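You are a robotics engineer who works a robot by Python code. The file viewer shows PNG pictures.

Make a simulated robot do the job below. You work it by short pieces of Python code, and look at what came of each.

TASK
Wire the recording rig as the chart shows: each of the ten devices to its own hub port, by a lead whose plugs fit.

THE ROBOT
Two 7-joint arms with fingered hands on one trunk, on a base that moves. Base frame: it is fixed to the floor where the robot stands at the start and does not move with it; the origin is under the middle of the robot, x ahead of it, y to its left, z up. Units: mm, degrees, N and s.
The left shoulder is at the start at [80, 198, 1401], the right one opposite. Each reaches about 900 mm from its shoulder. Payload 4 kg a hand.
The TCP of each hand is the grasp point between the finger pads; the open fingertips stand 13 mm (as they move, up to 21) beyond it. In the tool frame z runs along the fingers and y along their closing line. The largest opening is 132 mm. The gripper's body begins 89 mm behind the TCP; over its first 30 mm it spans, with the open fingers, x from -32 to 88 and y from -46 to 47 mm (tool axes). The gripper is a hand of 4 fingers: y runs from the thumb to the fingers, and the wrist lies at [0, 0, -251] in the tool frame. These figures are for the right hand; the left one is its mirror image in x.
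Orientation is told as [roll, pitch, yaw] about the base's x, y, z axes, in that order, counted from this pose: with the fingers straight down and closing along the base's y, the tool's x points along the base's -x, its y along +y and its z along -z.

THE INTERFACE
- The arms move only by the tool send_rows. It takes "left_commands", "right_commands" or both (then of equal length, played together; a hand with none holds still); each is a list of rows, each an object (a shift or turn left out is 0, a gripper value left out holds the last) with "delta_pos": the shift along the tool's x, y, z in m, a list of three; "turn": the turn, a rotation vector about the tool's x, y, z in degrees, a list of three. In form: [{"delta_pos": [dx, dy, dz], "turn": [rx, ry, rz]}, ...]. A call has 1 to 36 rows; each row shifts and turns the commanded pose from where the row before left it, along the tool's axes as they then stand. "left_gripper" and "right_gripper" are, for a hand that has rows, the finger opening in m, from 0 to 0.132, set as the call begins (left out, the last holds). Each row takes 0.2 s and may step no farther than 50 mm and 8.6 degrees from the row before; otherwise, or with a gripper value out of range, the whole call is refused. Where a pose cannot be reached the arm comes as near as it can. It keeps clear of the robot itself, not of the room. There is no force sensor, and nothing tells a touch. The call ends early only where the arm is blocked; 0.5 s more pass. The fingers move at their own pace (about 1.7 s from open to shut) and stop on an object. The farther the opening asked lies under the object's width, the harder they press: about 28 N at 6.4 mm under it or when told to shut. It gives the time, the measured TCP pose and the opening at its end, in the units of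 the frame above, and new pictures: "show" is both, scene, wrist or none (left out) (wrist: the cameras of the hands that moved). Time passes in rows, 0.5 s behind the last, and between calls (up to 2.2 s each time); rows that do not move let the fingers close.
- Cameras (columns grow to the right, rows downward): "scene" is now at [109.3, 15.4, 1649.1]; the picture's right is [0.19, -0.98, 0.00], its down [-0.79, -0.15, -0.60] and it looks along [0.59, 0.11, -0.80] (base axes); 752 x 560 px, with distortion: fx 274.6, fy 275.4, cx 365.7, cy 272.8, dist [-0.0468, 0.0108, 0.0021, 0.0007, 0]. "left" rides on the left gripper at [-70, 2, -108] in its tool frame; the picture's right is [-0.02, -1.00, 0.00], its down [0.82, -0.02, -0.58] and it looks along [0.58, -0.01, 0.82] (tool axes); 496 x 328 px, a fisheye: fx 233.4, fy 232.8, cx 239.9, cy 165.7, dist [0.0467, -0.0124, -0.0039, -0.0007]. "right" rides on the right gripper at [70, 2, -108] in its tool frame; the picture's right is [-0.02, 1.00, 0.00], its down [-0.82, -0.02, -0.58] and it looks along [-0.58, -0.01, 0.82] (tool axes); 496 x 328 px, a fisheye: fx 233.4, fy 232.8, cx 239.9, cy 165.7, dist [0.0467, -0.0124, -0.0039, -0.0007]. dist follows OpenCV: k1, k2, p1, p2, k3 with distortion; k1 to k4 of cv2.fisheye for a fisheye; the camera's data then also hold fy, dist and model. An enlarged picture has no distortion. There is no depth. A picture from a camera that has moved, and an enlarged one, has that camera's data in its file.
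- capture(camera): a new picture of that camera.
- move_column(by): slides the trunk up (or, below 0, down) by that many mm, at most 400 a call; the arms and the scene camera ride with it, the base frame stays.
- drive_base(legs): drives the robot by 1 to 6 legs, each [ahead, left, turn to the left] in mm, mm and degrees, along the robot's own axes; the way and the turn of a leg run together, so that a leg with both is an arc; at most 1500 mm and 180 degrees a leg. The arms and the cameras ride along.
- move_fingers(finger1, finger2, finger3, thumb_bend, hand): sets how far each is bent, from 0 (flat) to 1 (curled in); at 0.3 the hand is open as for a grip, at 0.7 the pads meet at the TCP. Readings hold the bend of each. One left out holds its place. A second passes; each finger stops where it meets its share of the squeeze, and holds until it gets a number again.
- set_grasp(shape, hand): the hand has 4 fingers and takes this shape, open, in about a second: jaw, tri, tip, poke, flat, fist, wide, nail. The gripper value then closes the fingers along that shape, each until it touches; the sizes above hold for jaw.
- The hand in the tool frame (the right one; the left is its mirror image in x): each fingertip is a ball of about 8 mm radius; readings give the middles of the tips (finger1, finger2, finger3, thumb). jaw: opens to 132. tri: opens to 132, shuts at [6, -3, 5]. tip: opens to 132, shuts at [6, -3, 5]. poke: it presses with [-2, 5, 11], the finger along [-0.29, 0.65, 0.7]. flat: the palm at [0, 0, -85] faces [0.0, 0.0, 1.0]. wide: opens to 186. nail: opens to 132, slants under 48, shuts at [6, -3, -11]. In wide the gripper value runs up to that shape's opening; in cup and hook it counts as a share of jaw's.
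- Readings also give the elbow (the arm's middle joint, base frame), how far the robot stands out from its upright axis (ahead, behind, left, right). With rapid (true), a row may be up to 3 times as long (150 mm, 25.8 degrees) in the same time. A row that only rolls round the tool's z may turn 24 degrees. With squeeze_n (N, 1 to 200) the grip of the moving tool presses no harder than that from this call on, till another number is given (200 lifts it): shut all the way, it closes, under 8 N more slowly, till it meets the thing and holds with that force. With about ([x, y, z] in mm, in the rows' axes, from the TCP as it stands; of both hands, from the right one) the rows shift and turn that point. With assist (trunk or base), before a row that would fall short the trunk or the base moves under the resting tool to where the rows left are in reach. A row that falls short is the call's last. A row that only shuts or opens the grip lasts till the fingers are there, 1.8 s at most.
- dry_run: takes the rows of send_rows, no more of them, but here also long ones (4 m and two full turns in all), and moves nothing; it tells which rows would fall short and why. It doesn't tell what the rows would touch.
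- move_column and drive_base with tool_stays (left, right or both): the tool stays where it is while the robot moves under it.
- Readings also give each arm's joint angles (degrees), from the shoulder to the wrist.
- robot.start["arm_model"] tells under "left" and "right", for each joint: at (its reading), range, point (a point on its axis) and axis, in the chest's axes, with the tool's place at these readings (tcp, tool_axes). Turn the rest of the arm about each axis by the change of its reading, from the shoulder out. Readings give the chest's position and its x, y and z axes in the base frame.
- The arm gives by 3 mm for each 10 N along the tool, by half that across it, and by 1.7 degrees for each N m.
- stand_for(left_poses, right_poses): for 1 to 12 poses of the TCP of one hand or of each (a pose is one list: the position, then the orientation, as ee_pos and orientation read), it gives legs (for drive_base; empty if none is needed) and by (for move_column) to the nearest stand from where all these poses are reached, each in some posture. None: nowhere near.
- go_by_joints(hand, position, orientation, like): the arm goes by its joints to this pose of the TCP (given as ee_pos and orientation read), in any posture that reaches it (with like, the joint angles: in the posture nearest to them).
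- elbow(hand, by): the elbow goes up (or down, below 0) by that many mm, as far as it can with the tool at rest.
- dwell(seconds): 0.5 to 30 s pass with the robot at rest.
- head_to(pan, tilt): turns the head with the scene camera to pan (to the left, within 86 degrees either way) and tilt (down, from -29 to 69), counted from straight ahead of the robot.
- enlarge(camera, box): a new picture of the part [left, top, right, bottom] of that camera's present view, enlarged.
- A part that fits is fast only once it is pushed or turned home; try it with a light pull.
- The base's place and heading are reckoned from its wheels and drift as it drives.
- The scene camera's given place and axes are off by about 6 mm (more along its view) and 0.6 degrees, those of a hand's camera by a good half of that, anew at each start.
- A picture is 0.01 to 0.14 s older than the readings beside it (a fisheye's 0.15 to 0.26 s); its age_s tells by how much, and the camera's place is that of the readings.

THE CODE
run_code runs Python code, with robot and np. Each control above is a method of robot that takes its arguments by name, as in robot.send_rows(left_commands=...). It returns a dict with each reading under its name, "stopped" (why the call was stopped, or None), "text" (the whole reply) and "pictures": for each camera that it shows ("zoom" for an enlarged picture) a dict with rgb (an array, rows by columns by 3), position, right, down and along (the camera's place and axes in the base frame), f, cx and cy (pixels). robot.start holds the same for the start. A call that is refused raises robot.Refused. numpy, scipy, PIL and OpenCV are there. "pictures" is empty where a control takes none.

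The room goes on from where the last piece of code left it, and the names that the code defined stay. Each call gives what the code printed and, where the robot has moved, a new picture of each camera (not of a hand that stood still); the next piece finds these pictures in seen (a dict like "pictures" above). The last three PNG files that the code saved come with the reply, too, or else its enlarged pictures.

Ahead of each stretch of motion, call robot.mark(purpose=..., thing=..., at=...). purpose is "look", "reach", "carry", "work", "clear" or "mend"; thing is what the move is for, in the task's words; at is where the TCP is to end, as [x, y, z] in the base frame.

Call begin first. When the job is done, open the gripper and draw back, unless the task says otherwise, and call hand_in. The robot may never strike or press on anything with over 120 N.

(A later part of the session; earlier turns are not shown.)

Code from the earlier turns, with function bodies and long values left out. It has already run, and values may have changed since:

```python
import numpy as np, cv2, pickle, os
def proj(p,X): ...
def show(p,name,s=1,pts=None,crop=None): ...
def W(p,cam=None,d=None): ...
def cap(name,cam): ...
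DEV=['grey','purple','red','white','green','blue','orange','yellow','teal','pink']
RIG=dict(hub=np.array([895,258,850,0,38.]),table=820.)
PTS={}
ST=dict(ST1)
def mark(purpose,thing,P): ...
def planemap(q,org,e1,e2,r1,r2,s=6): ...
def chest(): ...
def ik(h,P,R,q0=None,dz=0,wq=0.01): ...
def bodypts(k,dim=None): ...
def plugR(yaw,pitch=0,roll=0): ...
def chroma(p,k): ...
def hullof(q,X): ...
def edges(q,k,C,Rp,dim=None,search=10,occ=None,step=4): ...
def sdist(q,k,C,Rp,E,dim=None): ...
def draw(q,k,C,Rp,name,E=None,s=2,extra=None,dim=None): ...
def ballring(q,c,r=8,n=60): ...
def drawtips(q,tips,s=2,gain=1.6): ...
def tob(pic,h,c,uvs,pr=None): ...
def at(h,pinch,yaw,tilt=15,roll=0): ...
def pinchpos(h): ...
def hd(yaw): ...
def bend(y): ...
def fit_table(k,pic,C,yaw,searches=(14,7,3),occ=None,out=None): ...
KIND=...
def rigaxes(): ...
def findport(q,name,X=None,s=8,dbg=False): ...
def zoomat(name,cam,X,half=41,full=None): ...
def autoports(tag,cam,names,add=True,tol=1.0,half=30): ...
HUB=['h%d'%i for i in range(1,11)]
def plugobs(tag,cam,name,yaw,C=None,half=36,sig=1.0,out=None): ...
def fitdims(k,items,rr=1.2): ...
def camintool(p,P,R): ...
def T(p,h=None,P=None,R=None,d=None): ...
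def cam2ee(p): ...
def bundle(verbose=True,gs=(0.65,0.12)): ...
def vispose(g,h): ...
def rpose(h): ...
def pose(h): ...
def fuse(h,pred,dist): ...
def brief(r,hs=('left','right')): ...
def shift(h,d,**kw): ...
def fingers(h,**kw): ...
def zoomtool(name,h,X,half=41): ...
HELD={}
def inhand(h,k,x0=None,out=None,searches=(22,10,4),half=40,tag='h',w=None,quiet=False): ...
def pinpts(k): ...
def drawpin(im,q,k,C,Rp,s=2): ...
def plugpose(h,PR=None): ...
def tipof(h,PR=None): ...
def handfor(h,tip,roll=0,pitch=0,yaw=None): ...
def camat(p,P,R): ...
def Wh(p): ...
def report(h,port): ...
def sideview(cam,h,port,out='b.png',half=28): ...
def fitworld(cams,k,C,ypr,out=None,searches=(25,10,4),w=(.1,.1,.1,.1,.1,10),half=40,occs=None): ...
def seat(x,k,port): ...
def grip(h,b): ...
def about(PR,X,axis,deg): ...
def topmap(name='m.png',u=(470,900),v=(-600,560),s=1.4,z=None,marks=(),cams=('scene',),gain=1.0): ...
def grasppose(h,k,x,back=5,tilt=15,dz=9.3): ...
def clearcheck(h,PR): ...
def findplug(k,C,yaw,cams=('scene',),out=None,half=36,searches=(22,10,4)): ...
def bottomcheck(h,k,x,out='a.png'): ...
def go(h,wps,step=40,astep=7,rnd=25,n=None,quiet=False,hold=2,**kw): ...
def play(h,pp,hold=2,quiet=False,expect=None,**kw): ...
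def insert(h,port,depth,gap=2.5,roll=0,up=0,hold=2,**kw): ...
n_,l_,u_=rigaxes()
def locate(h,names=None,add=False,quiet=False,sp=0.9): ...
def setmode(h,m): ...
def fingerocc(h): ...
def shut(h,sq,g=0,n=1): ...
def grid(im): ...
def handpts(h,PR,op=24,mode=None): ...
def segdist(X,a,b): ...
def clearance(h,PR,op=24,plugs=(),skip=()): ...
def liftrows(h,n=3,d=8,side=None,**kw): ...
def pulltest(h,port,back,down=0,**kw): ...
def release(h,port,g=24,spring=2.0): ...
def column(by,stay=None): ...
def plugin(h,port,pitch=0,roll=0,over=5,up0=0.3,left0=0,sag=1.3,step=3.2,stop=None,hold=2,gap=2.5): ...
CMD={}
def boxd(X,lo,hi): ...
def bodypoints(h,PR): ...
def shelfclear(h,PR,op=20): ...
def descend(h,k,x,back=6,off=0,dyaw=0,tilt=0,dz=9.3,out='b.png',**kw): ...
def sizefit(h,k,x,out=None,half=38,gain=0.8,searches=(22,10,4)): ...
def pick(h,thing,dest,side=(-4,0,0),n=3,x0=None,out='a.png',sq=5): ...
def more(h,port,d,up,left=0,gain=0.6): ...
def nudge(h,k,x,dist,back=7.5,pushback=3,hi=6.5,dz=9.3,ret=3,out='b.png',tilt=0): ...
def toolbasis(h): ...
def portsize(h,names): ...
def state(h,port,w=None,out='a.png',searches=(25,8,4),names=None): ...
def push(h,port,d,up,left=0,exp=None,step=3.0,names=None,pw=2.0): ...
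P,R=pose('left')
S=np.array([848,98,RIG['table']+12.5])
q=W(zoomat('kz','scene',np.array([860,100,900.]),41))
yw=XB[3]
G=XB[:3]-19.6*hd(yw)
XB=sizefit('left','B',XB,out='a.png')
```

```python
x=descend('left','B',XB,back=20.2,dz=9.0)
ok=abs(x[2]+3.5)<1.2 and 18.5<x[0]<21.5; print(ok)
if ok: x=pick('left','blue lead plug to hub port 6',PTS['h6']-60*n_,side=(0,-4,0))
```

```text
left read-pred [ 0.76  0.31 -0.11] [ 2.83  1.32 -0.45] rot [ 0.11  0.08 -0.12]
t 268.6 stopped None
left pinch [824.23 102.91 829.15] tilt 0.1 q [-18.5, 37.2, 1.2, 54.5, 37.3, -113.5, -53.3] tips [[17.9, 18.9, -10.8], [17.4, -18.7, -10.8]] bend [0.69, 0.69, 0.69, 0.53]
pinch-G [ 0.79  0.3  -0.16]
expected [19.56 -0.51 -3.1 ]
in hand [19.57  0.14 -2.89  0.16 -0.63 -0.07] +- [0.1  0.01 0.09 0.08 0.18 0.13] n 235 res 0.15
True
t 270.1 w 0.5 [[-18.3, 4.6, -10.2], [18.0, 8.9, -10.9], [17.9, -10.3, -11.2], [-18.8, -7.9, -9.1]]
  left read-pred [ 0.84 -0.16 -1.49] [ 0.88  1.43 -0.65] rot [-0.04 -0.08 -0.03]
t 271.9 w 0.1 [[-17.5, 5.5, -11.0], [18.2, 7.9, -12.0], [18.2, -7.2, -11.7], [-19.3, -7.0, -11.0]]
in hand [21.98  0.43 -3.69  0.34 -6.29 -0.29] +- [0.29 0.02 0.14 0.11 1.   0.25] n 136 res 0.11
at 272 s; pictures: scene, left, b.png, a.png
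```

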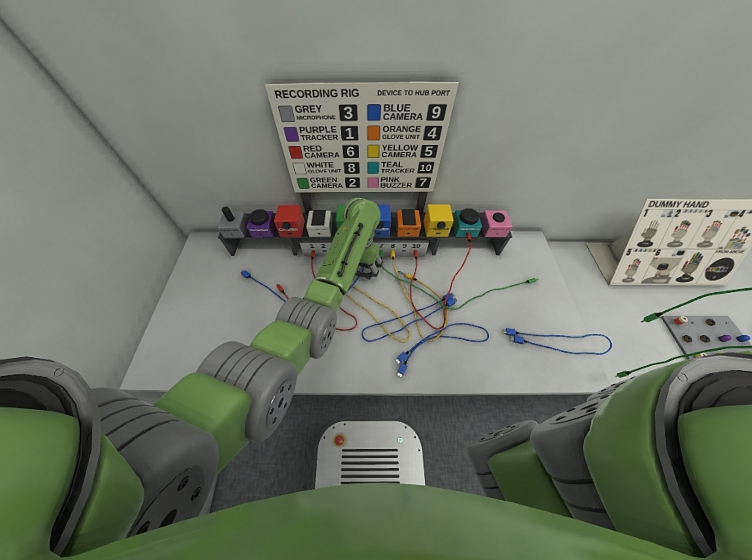

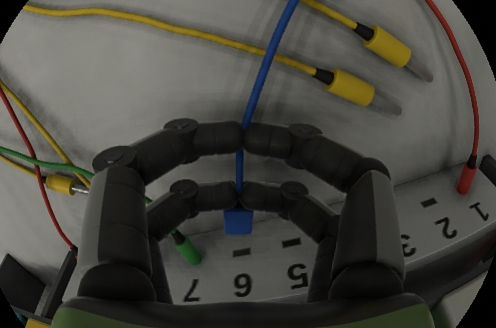

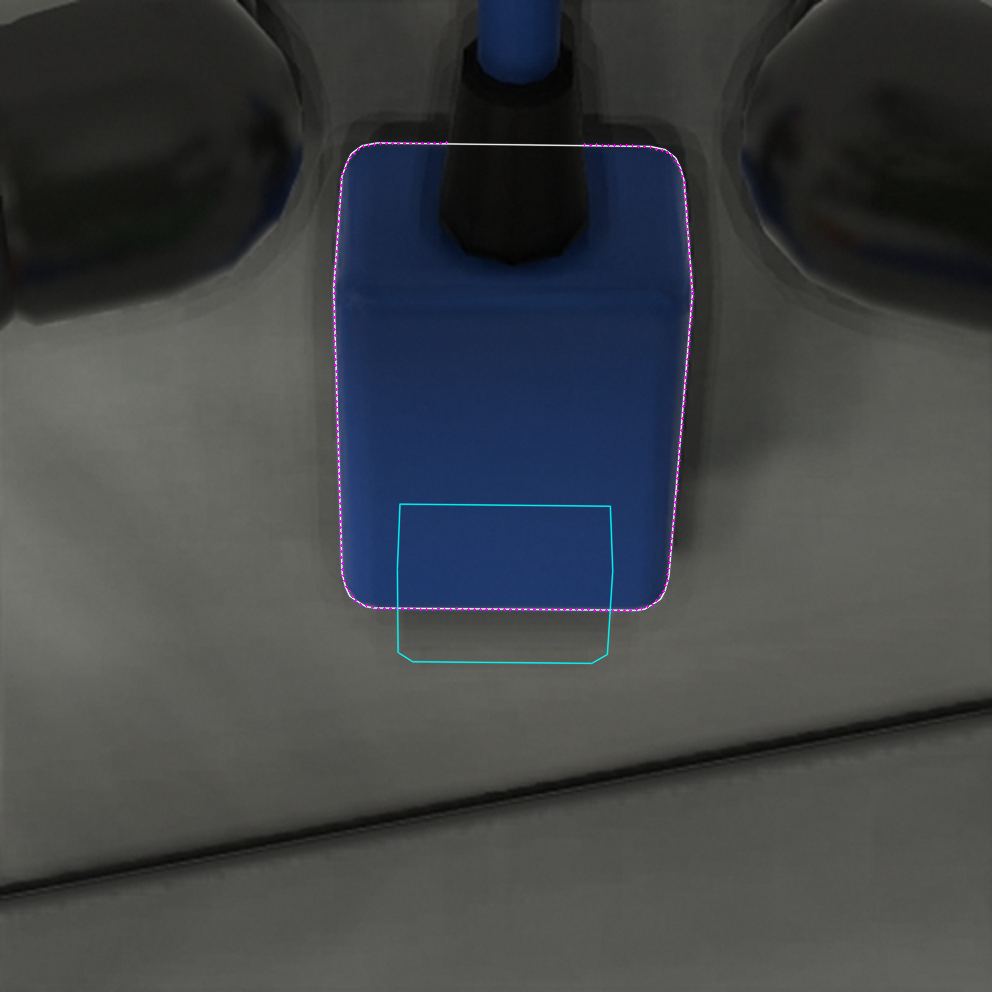

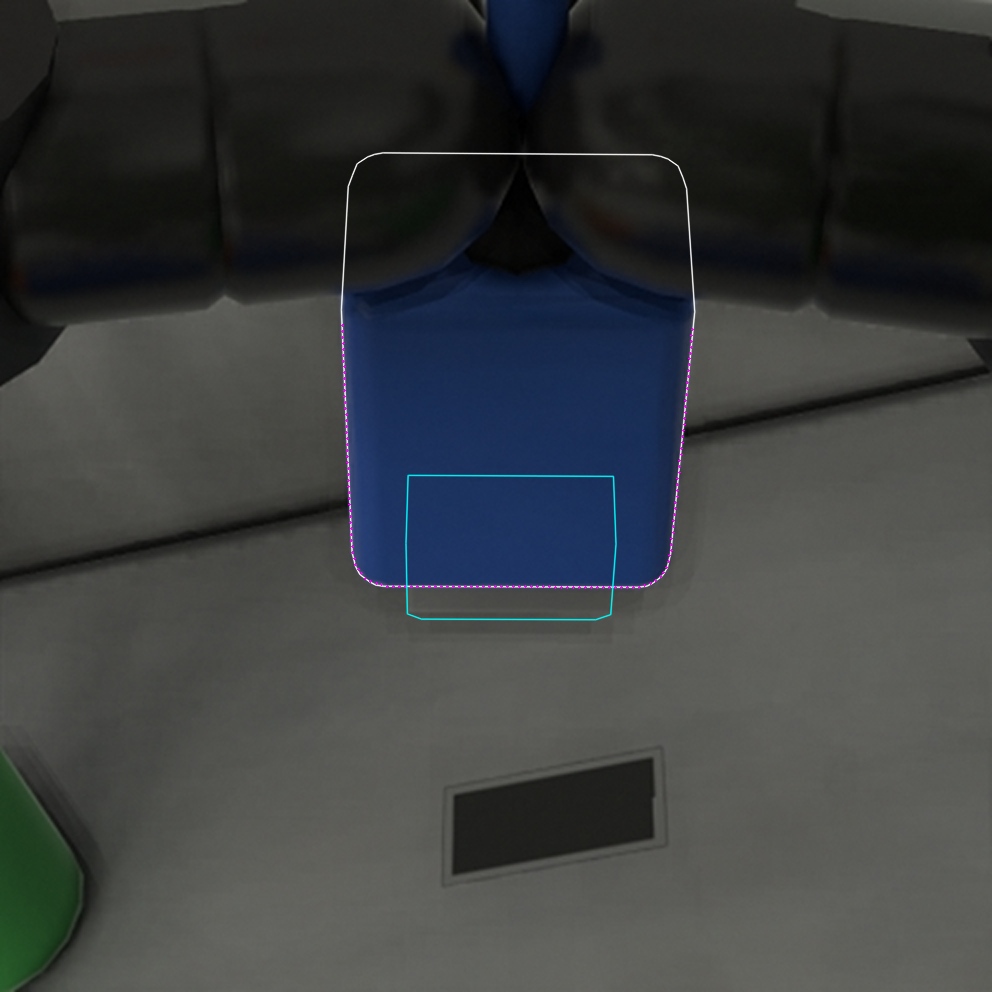

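```python
fin=handfor('left',PTS['h6']+10*n_,pitch=0); clearance('left',fin,0); print(ik('left',*fin))
tgt=handfor('left',PTS['h6']-5.5*n_,pitch=0)
mark('carry','blue lead plug to hub port 6',tgt[0])
r=go('left',[(tgt[0]+[-3,6,5],tgt[1]),tgt],step=10,astep=5,rnd=6,hold=2)
e=state('left','h6')
```

```text
clearance {'face': 23.6, 'table': 18.6, 'h7': 2.7}
(array([ -21.52,   39.28,    1.76,   53.33,   31.87, -107.44,  -35.23]), np.float64(0.0009721589459905205))
  left read-pred [-0.2  -0.89  0.89] [-0.02  1.84  0.06] rot [ 0.05 -0.31 -0.26]
t 273.8 stopped None
left pinch [834.03  78.12 851.82] tilt 6.6 q [-22.4, 33.8, 4.9, 58.8, 33.5, -111.3, -32.9] tips [[18.2, 7.9, -12.0], [18.2, -7.2, -11.7]] bend [0.76, 0.75, 0.75, 0.86]
in hand [21.79  0.36 -3.73 -0.11 -6.63 -0.27] +- [0.28 0.02 0.13 0.11 0.97 0.24] n 135 res 0.10
locate ['h2', 'h5', 'h6', 'white'] corr [-1.23 -1.11  0.99  0.02 -0.05 -0.04] +- [0.22 0.11 0.18] max res 1.1
tip-port (in,left,up) [-7.04 -1.47  1.4 ] yaw -0.7 pitch 0.0 roll 0.1
pinch [832.78  77.   852.83] tips [[-17.5, 5.5, -11.0], [18.2, 7.9, -12.0], [18.2, -7.2, -11.7], [-19.3, -7.0, -11.0]]
at 274 s; pictures: scene, left, a.png
```

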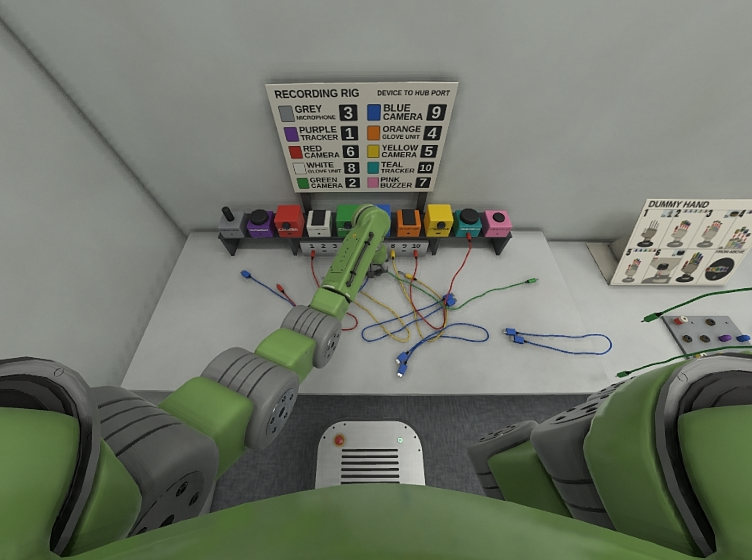

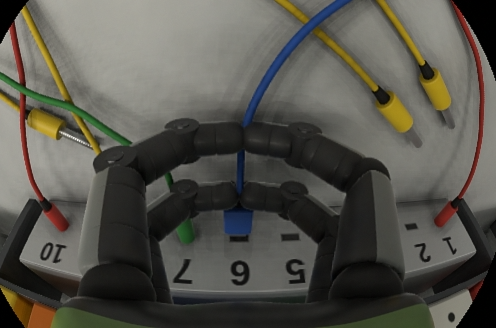

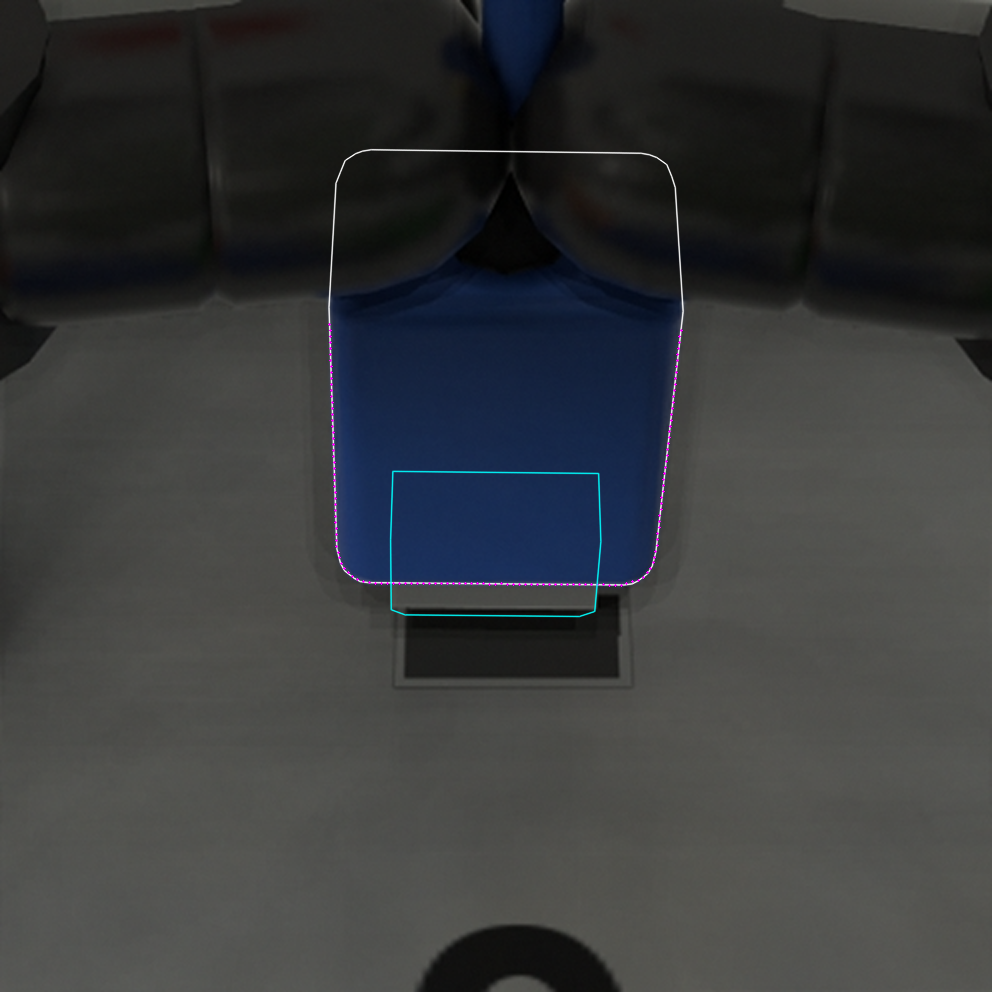

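```python
def state(h,port,w=None,out='a.png',searches=(25,8,4),names=None):
    k,x=HELD[h]; w=[.1,.1,1,.1,.3,.1 if k=='B' else 10] if w is None else w
    x=inhand(h,k,out=out,w=w,searches=searches)
    d=(tipof(h)[0]-PTS[port])@n_
    names=[n for n in (names or HUB+DEV) if not(n==port and d>(-9 if k=='B' else -4.5))]
    locate(h,names); e=report(h,port); print('pinch',pinchpos(h),'tips',ST[h+'_fingertips']); return e
locate('left',[n for n in HUB+DEV if n!='h6']); report('left','h6')
r=plugin('left','h6',pitch=0,up0=0.0,stop=5.5,gap=2.0)
e=state('left','h6'); print('cmd-actual',CMD['left'][0]-pose('left')[0])
```

```text
locate ['h2', 'h5', 'white'] corr [ 0.15  0.13 -0.03 -0.01 -0.02 -0.  ] +- [0.24 0.13 0.19] max res 0.4
tip-port (in,left,up) [-6.9  -1.34  1.39] yaw -0.7 pitch 0.0 roll 0.1
  left read-pred [-0.93  0.19 -2.34] [-0.57  2.46 -1.71] rot [-0.17  0.33  0.3 ]
t 275.3 stopped None
left pinch [845.08  78.46 850.47] tilt 6.3 q [-21.7, 37.1, 3.3, 54.8, 32.4, -108.3, -34.0] tips [[18.2, 7.9, -12.0], [18.2, -7.2, -11.7]] bend [0.76, 0.75, 0.75, 0.86]
chest [0.0013, -0.0014, 1.0]
in hand [21.38  0.16 -3.45 -0.64 -6.24 -0.55] +- [0.28 0.02 0.13 0.12 0.96 0.24] n 136 res 0.10
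locate ['h2', 'h5'] corr [-1.46 -0.05  0.47  0.04 -0.01  0.01] +- [0.31 0.14 0.22] max res 0.3
tip-port (in,left,up) [ 3.34  0.45 -0.37] yaw -0.2 pitch 0.1 roll -0.3
pinch [843.62  78.4  850.94] tips [[-17.5, 5.5, -11.0], [18.2, 7.9, -12.0], [18.2, -7.2, -11.7], [-19.3, -7.0, -11.0]]
cmd-actual [ 1.79 -0.52  0.41]
at 275 s; pictures: scene, left, a.png
```

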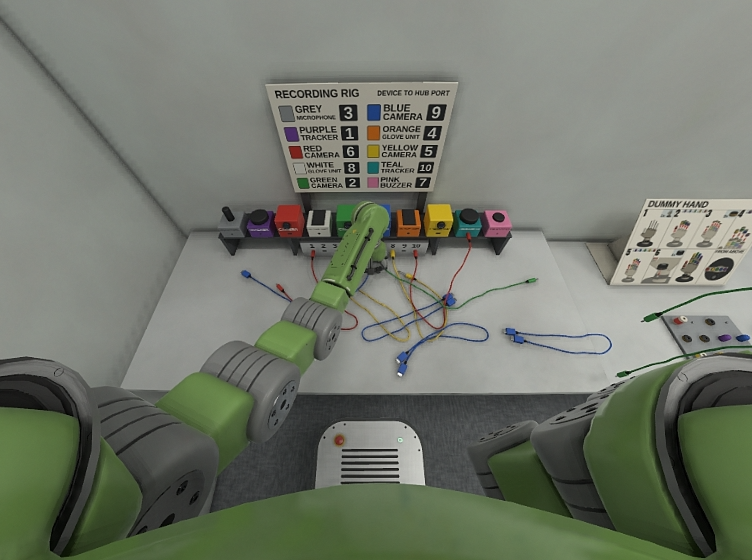

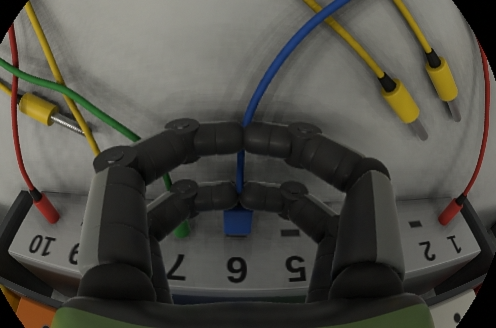

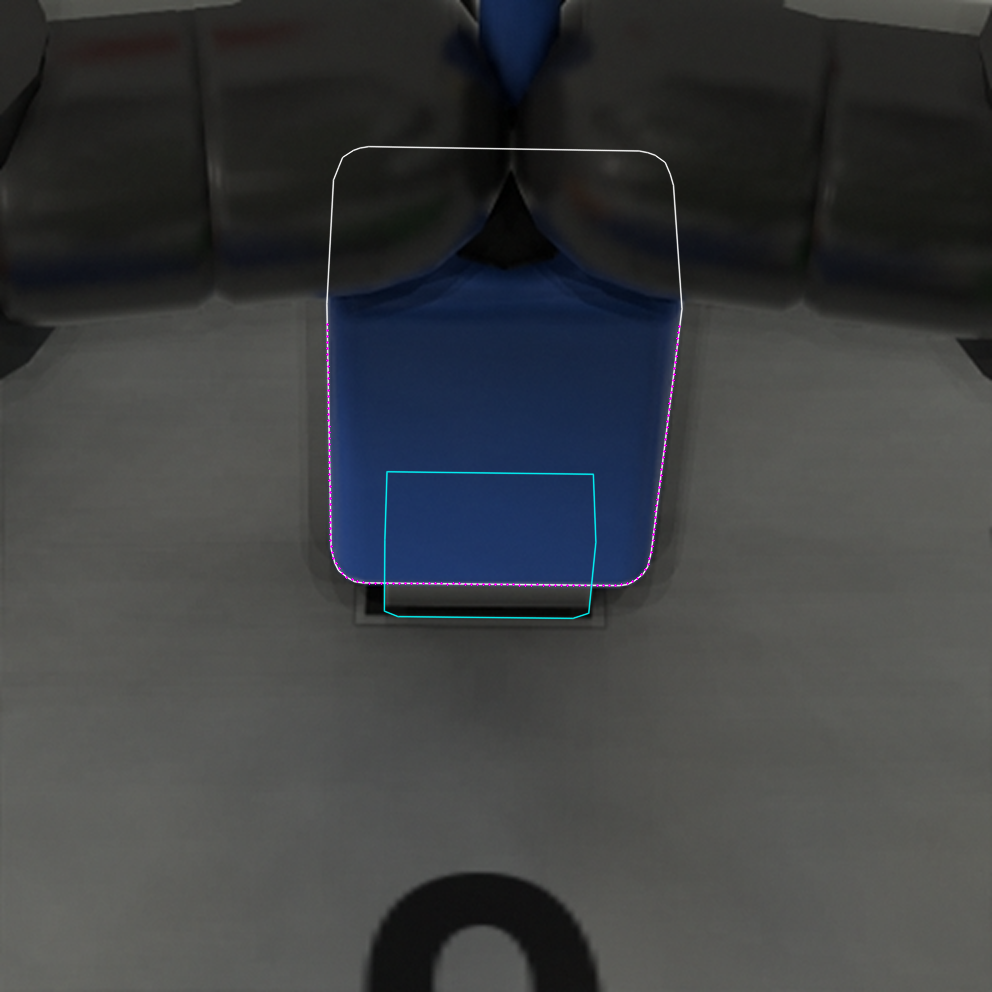

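```python
e=push('left','h6',7,1.2,left=-0.3,exp=5,pw=0.7)
```

```text
left read-pred [ 1.03  1.17 -1.54] [ 1.23  1.17 -1.18] rot [-0.08 -0.   -0.1 ]
chest [0.0009, -0.0013, 1.0]
in hand [20.98  0.19 -3.55 -0.92 -6.35 -0.67] +- [0.28 0.02 0.13 0.12 0.99 0.25] n 134 res 0.10
locate ['h2'] corr [ 0.36  0.03  0.65  0.01 -0.   -0.01] +- [0.59 0.65 0.42] max res 0.1
tip-port (in,left,up) [ 8.79  0.81 -0.49] yaw -0.6 pitch -0.0 roll -0.5
pinch [849.47  78.86 851.  ] tips [[-17.5, 5.5, -11.0], [17.7, 6.7, -12.2], [18.2, -7.2, -11.7], [-19.3, -7.0, -11.0]]
cmd-actual [ 2.94 -1.38  1.55]
at 277 s; pictures: scene, left, a.png
```

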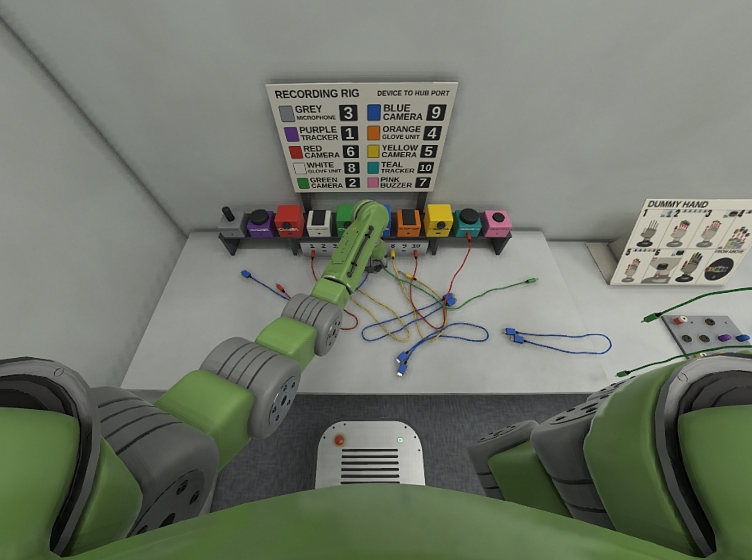

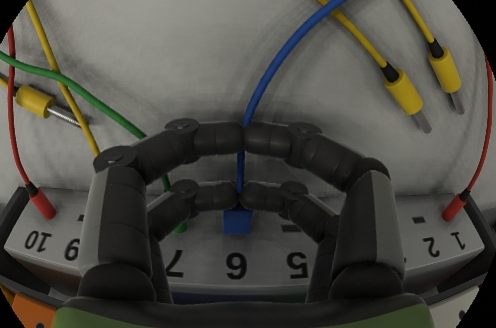

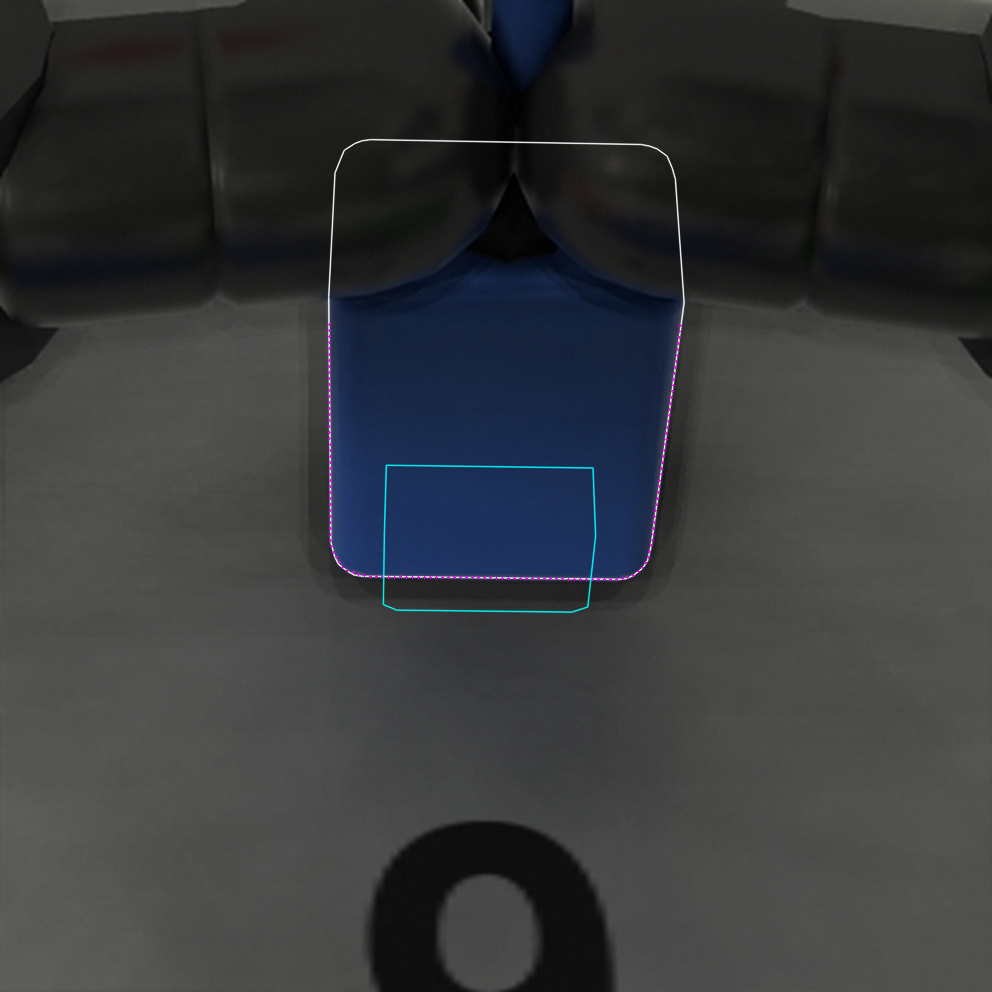

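```python
e=push('left','h6',4.5,0.8,exp=1.6,pw=1)
```

```text
left read-pred [ 1.6   0.47 -0.39] [ 2.3  -0.07 -0.35] rot [ 0.09 -0.08 -0.09]
chest [-0.0003, -0.0019, 1.0]
in hand [20.41  0.03 -4.11 -0.93 -7.92 -1.  ] +- [0.3  0.02 0.14 0.13 1.04 0.25] n 129 res 0.11
locate ['h2'] corr [ 0.06  0.4   0.86  0.02 -0.01  0.  ] +- [0.59 0.66 0.43] max res 0.1
tip-port (in,left,up) [10.76  1.04 -0.94] yaw -0.7 pitch -1.5 roll -0.7
pinch [851.95  79.28 851.73] tips [[-17.5, 5.5, -11.0], [18.4, 7.9, -11.9], [18.2, -7.2, -11.7], [-19.3, -7.0, -11.0]]
cmd-actual [ 4.94 -1.91  1.65]
at 279 s; pictures: scene, a.png
```

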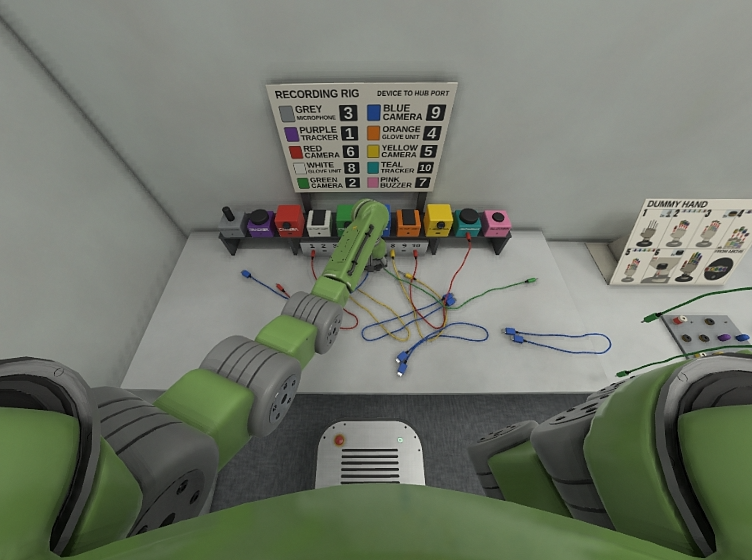

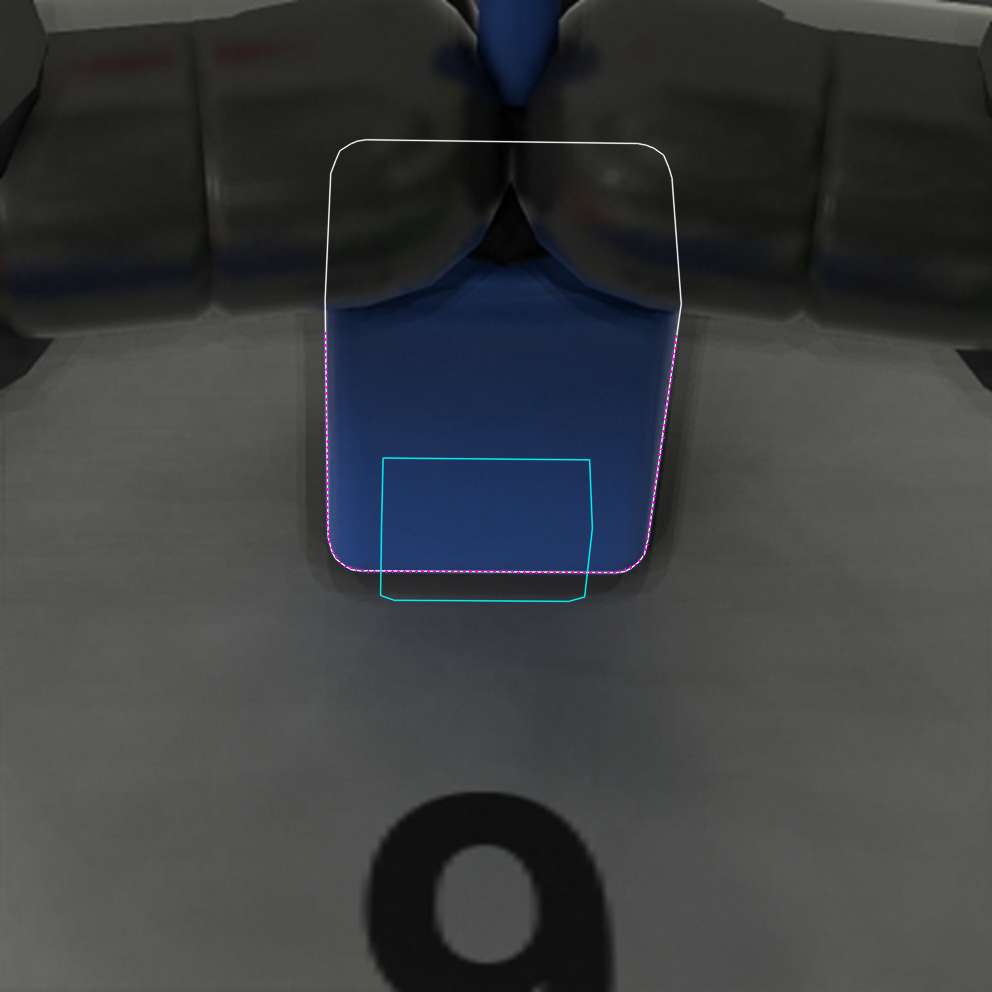

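```python
e=push('left','h6',3.0,0.3,exp=0.8,pw=1)
```

```text
left read-pred [ 0.29 -0.08 -0.89] [ 0.88 -0.63 -0.97] rot [ 0.06  0.01 -0.08]
chest [-0.001, -0.002, 1.0]
in hand [20.06  0.11 -4.08 -0.7  -8.07 -1.02] +- [0.29 0.02 0.14 0.13 1.05 0.25] n 127 res 0.11
locate ['h2'] corr [-0.45  0.56  0.26  0.   -0.    0.01] +- [0.6  0.67 0.42] max res 0.1
tip-port (in,left,up) [10.99  1.53 -1.16] yaw -0.5 pitch -1.7 roll -0.7
pinch [852.55  79.64 851.58] tips [[-17.5, 5.5, -11.0], [18.4, 7.9, -11.9], [18.2, -7.2, -11.7], [-19.3, -7.0, -11.0]]
cmd-actual [ 7.34 -2.34  2.09]
at 280 s; pictures: scene, a.png
```

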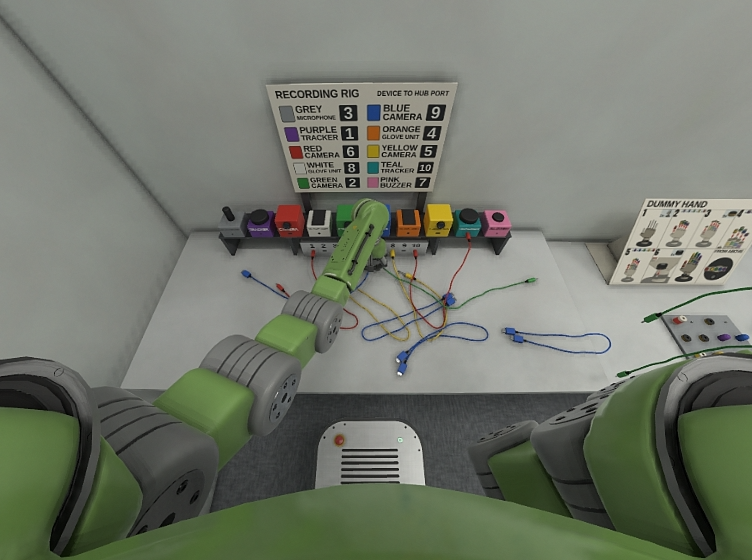

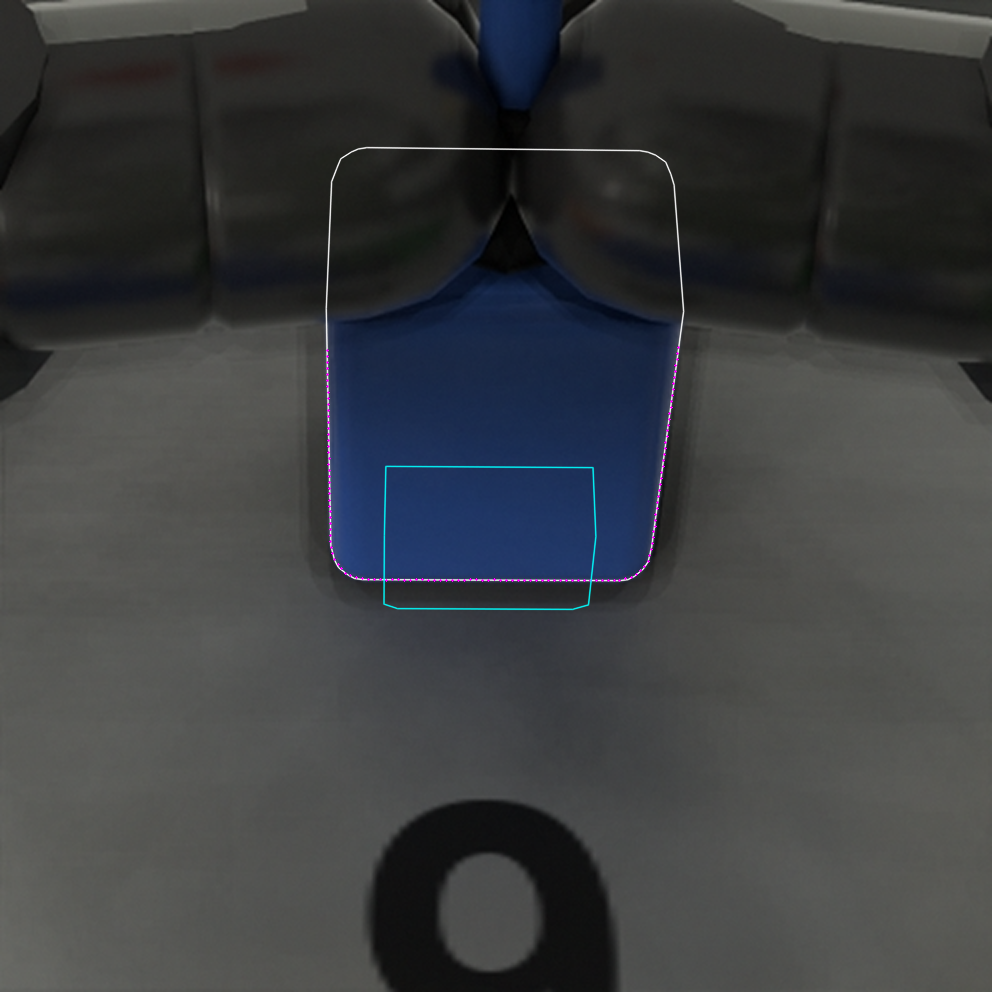

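```python
e=pulltest('left','h6',10.2,2.8)
```

```text
left read-pred [-0.93 -1.48 -0.85] [-1.59 -0.76 -1.46] rot [-0.28 -0.14  0.2 ]
chest [0.0018, -0.0013, 1.0]
in hand [21.41  0.15 -4.11 -0.69 -7.86 -0.6 ] +- [0.3  0.02 0.14 0.13 1.   0.25] n 130 res 0.10
locate ['h2'] corr [-0.44  0.46  0.13  0.   -0.    0.01] +- [0.6  0.66 0.42] max res 0.1
tip-port (in,left,up) [11.03  1.82 -1.17] yaw -0.3 pitch -1.3 roll -0.6
pinch [851.23  79.75 851.25] tips [[-17.5, 5.5, -11.0], [17.7, 6.9, -12.7], [18.2, -7.2, -11.7], [-19.3, -7.0, -11.0]]
at 282 s; pictures: scene, a.png
```

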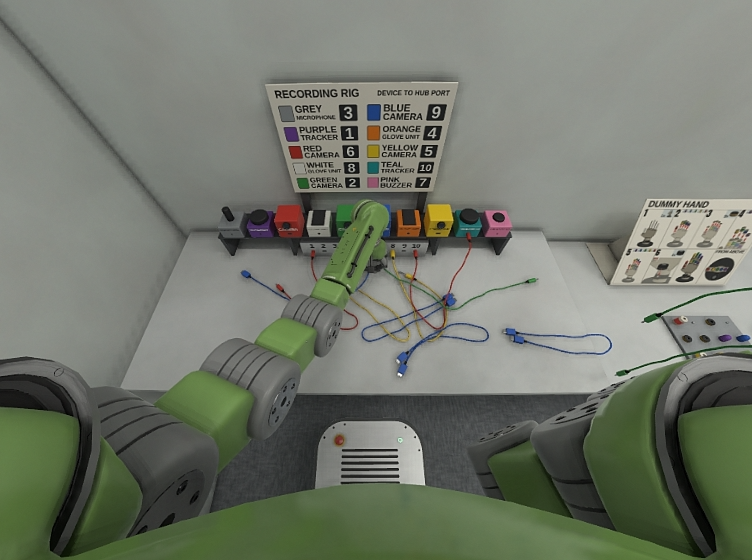

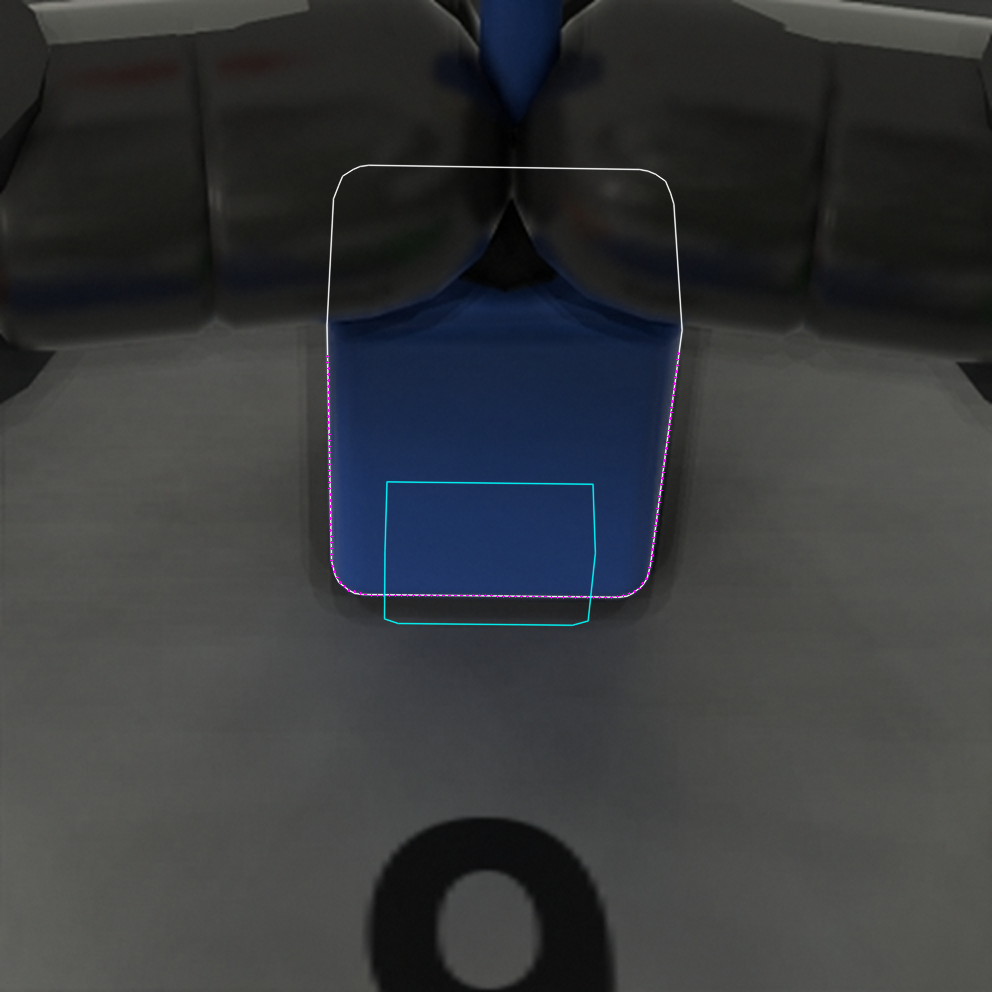

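```python
def digitgap(h,port,out=None):
    "distance on the face between the held plug's front edge and the next dark print above it"
    P,R=pose(h); q=camat(zoomat('_dg',h,PTS[port]+10*u_,34,camat(cap('_f'+h,h),P,R)),P,R); k=KIND[port]
    im=planemap(q,PTS[port],-l_,u_,(-4,4),(-2,30),20); ch=chroma(dict(rgb=im),k).mean(1); g=im.astype(float).max(2).min(1)
    top=np.median(ch[40:80]); i=80+int(np.argmax(ch[80:]<top/2)); bg=np.median(g[i+60:i+140]); j=i+100+int(np.argmax(g[i+100:]<0.6*bg))
    print('edge %.2f print %.2f gap %.2f'%(i/20-2,j/20-2,(j-i)/20)); return (j-i)/20
g0=digitgap('left','h6')
P,R=pose('left'); r=play('left',[(P,R),(P-2.5*n_-0.5*u_,R)],hold=2,expect=(P-0.3*n_,R),quiet=True); print(ST['chest axes'][2])
g1=digitgap('left','h6')
if abs(g1-g0)<0.35:
    XA=findplug('B',[813,492],55)
    p0=release('left','h6',g=9); P,R=pose('left')
    r=play('left',[(P,R),(P+[-3,0,2],R),(P+[-7,0,6],R)],hold=0,quiet=True)
    G=XA[:3]-6*hd(XA[3]); G[2]=RIG['table']+9.3
    mark('reach','other plug of the blue lead',at('left',G,XA[3],0)[0])
    r=go('left',[at('left',p0+[-20,6,40],0,4),at('left',[800,330,900],35,0),at('left',G+[-3,-10,42],XA[3],0),at('left',G+[0,0,22],XA[3],0)],step=40,rnd=25,hold=2,gl=28)
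    locate('left'); XA=sizefit('left','B',XA,out='a.png')
    topmap('b.png',u=(470,920),v=(-100,500),s=2.4)
```

```text
edge 5.40 print 18.25 gap 12.85
  left read-pred [ 0.34 -1.56  0.92] [-0.92 -0.75 -1.03] rot [0.07 0.1  0.06]
[0.003, -0.0011, 1.0]
edge 5.25 print 18.20 gap 12.95
plug [812.78 489.02 826.01  57.42  -0.    -0.  ] n [49] res 0.35
t 283.9 w 9.7 [[-17.6, 12.8, -11.5], [18.6, 11.5, -11.5], [17.5, -12.7, -11.0], [-18.9, -13.0, -11.0]]
  left read-pred [-0.36 -1.32 -2.86] [-1.48  1.37 -2.57] rot [-0.02  0.   -0.05]
  left read-pred [ 0.04 -2.35  1.69] [-0.24 -1.9   0.38] rot [-0.08  0.14 -0.09]
t 288.5 stopped None
left pinch [809.51 482.02 852.51] tilt 0.2 q [20.2, 34.4, 5.7, 57.4, 41.3, -120.6, -11.6] tips [[18.8, 21.7, -11.0], [18.6, -22.4, -10.6]] bend [0.67, 0.67, 0.67, 0.51]
no ports seen
plug [813.34 488.18 826.48  58.33   0.    -0.  ] n [248] res 0.13
height corr -0.38
plug [812.23 489.16 826.01  58.38  -0.    -0.  ] n [248] res 0.34
at 289 s; pictures: scene, left, a.png, b.png
```

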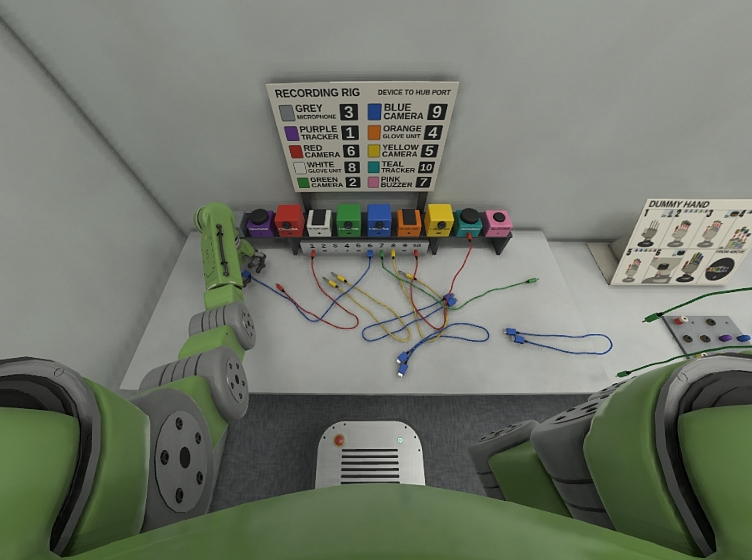

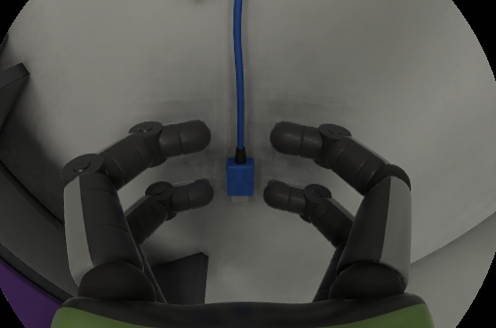

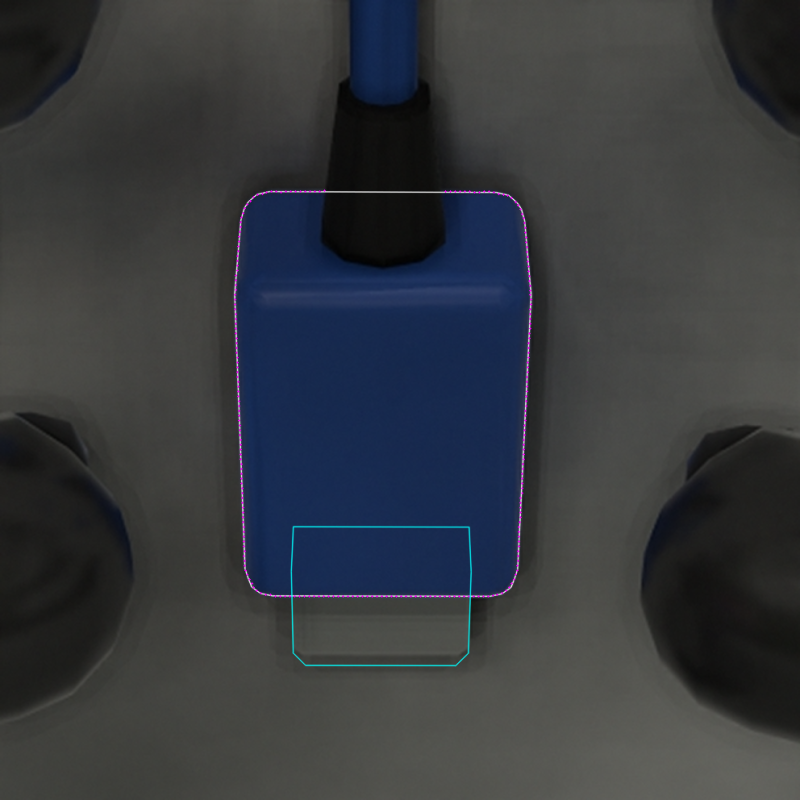

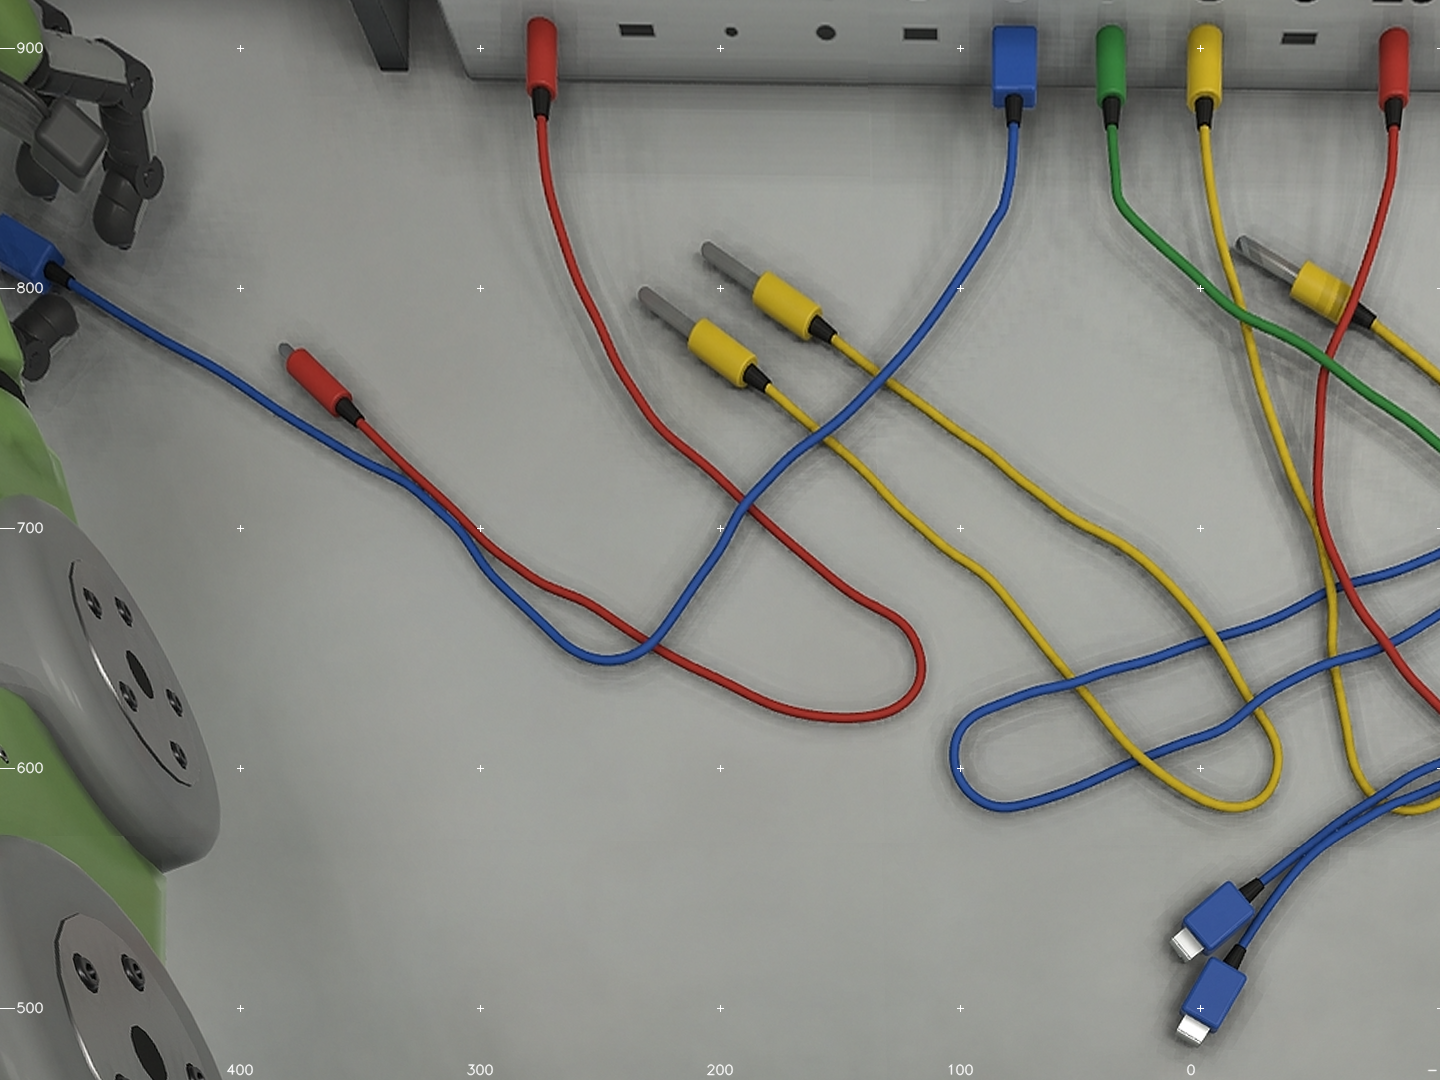

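```python
XA=sizefit('left','B',XA)
x=descend('left','B',XA,back=7,dz=9.2)
ok=abs(x[2]+3.5)<1.1 and 4<x[0]<9; print(ok)
if ok: x=pick('left','blue lead plug to the red camera',PTS['red']-45*n_,side=(0,-4,0))
```

```text
plug [812.39 489.42 825.61  58.35   0.    -0.  ] n [247] res 0.14
height corr 0.32
plug [812.35 489.37 826.01  58.37   0.    -0.  ] n [247] res 0.12
  left read-pred [ 1.33 -0.24 -0.31] [ 0.12  1.4  -1.56] rot [0.24 0.   0.19]
t 290.1 stopped None
left pinch [809.04 483.72 829.05] tilt 0.2 q [20.3, 35.5, 3.2, 54.8, 37.6, -114.2, -13.9] tips [[18.8, 21.7, -11.0], [18.6, -22.4, -10.6]] bend [0.67, 0.67, 0.67, 0.51]
pinch-G [ 0.36  0.31 -0.47]
expected [ 6.54  0.12 -3.06]
in hand [ 6.98 -0.39 -4.06 -0.31 -0.08 -0.2 ] +- [0.08 0.01 0.08 0.07 0.17 0.18] n 254 res 0.16
True
t 291.8 w 5.3 [[-18.3, 6.3, -11.1], [17.9, 15.9, -11.2], [17.8, -15.7, -11.1], [-18.7, -9.2, -10.1]]
  left read-pred [ 0.98  0.39 -1.08] [ 0.26  0.32 -0.49] rot [-0.02 -0.09 -0.02]
t 293.5 w 3.8 [[-17.8, 4.0, -10.3], [17.6, 13.5, -11.2], [17.4, -15.1, -11.0], [-17.6, -8.5, -10.9]]
in hand [ 6.65  0.18 -3.07 -1.06  1.7  -0.16] +- [0.14 0.02 0.16 0.17 0.33 0.3 ] n 162 res 0.19
at 294 s; pictures: scene, left, b.png, a.png
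```

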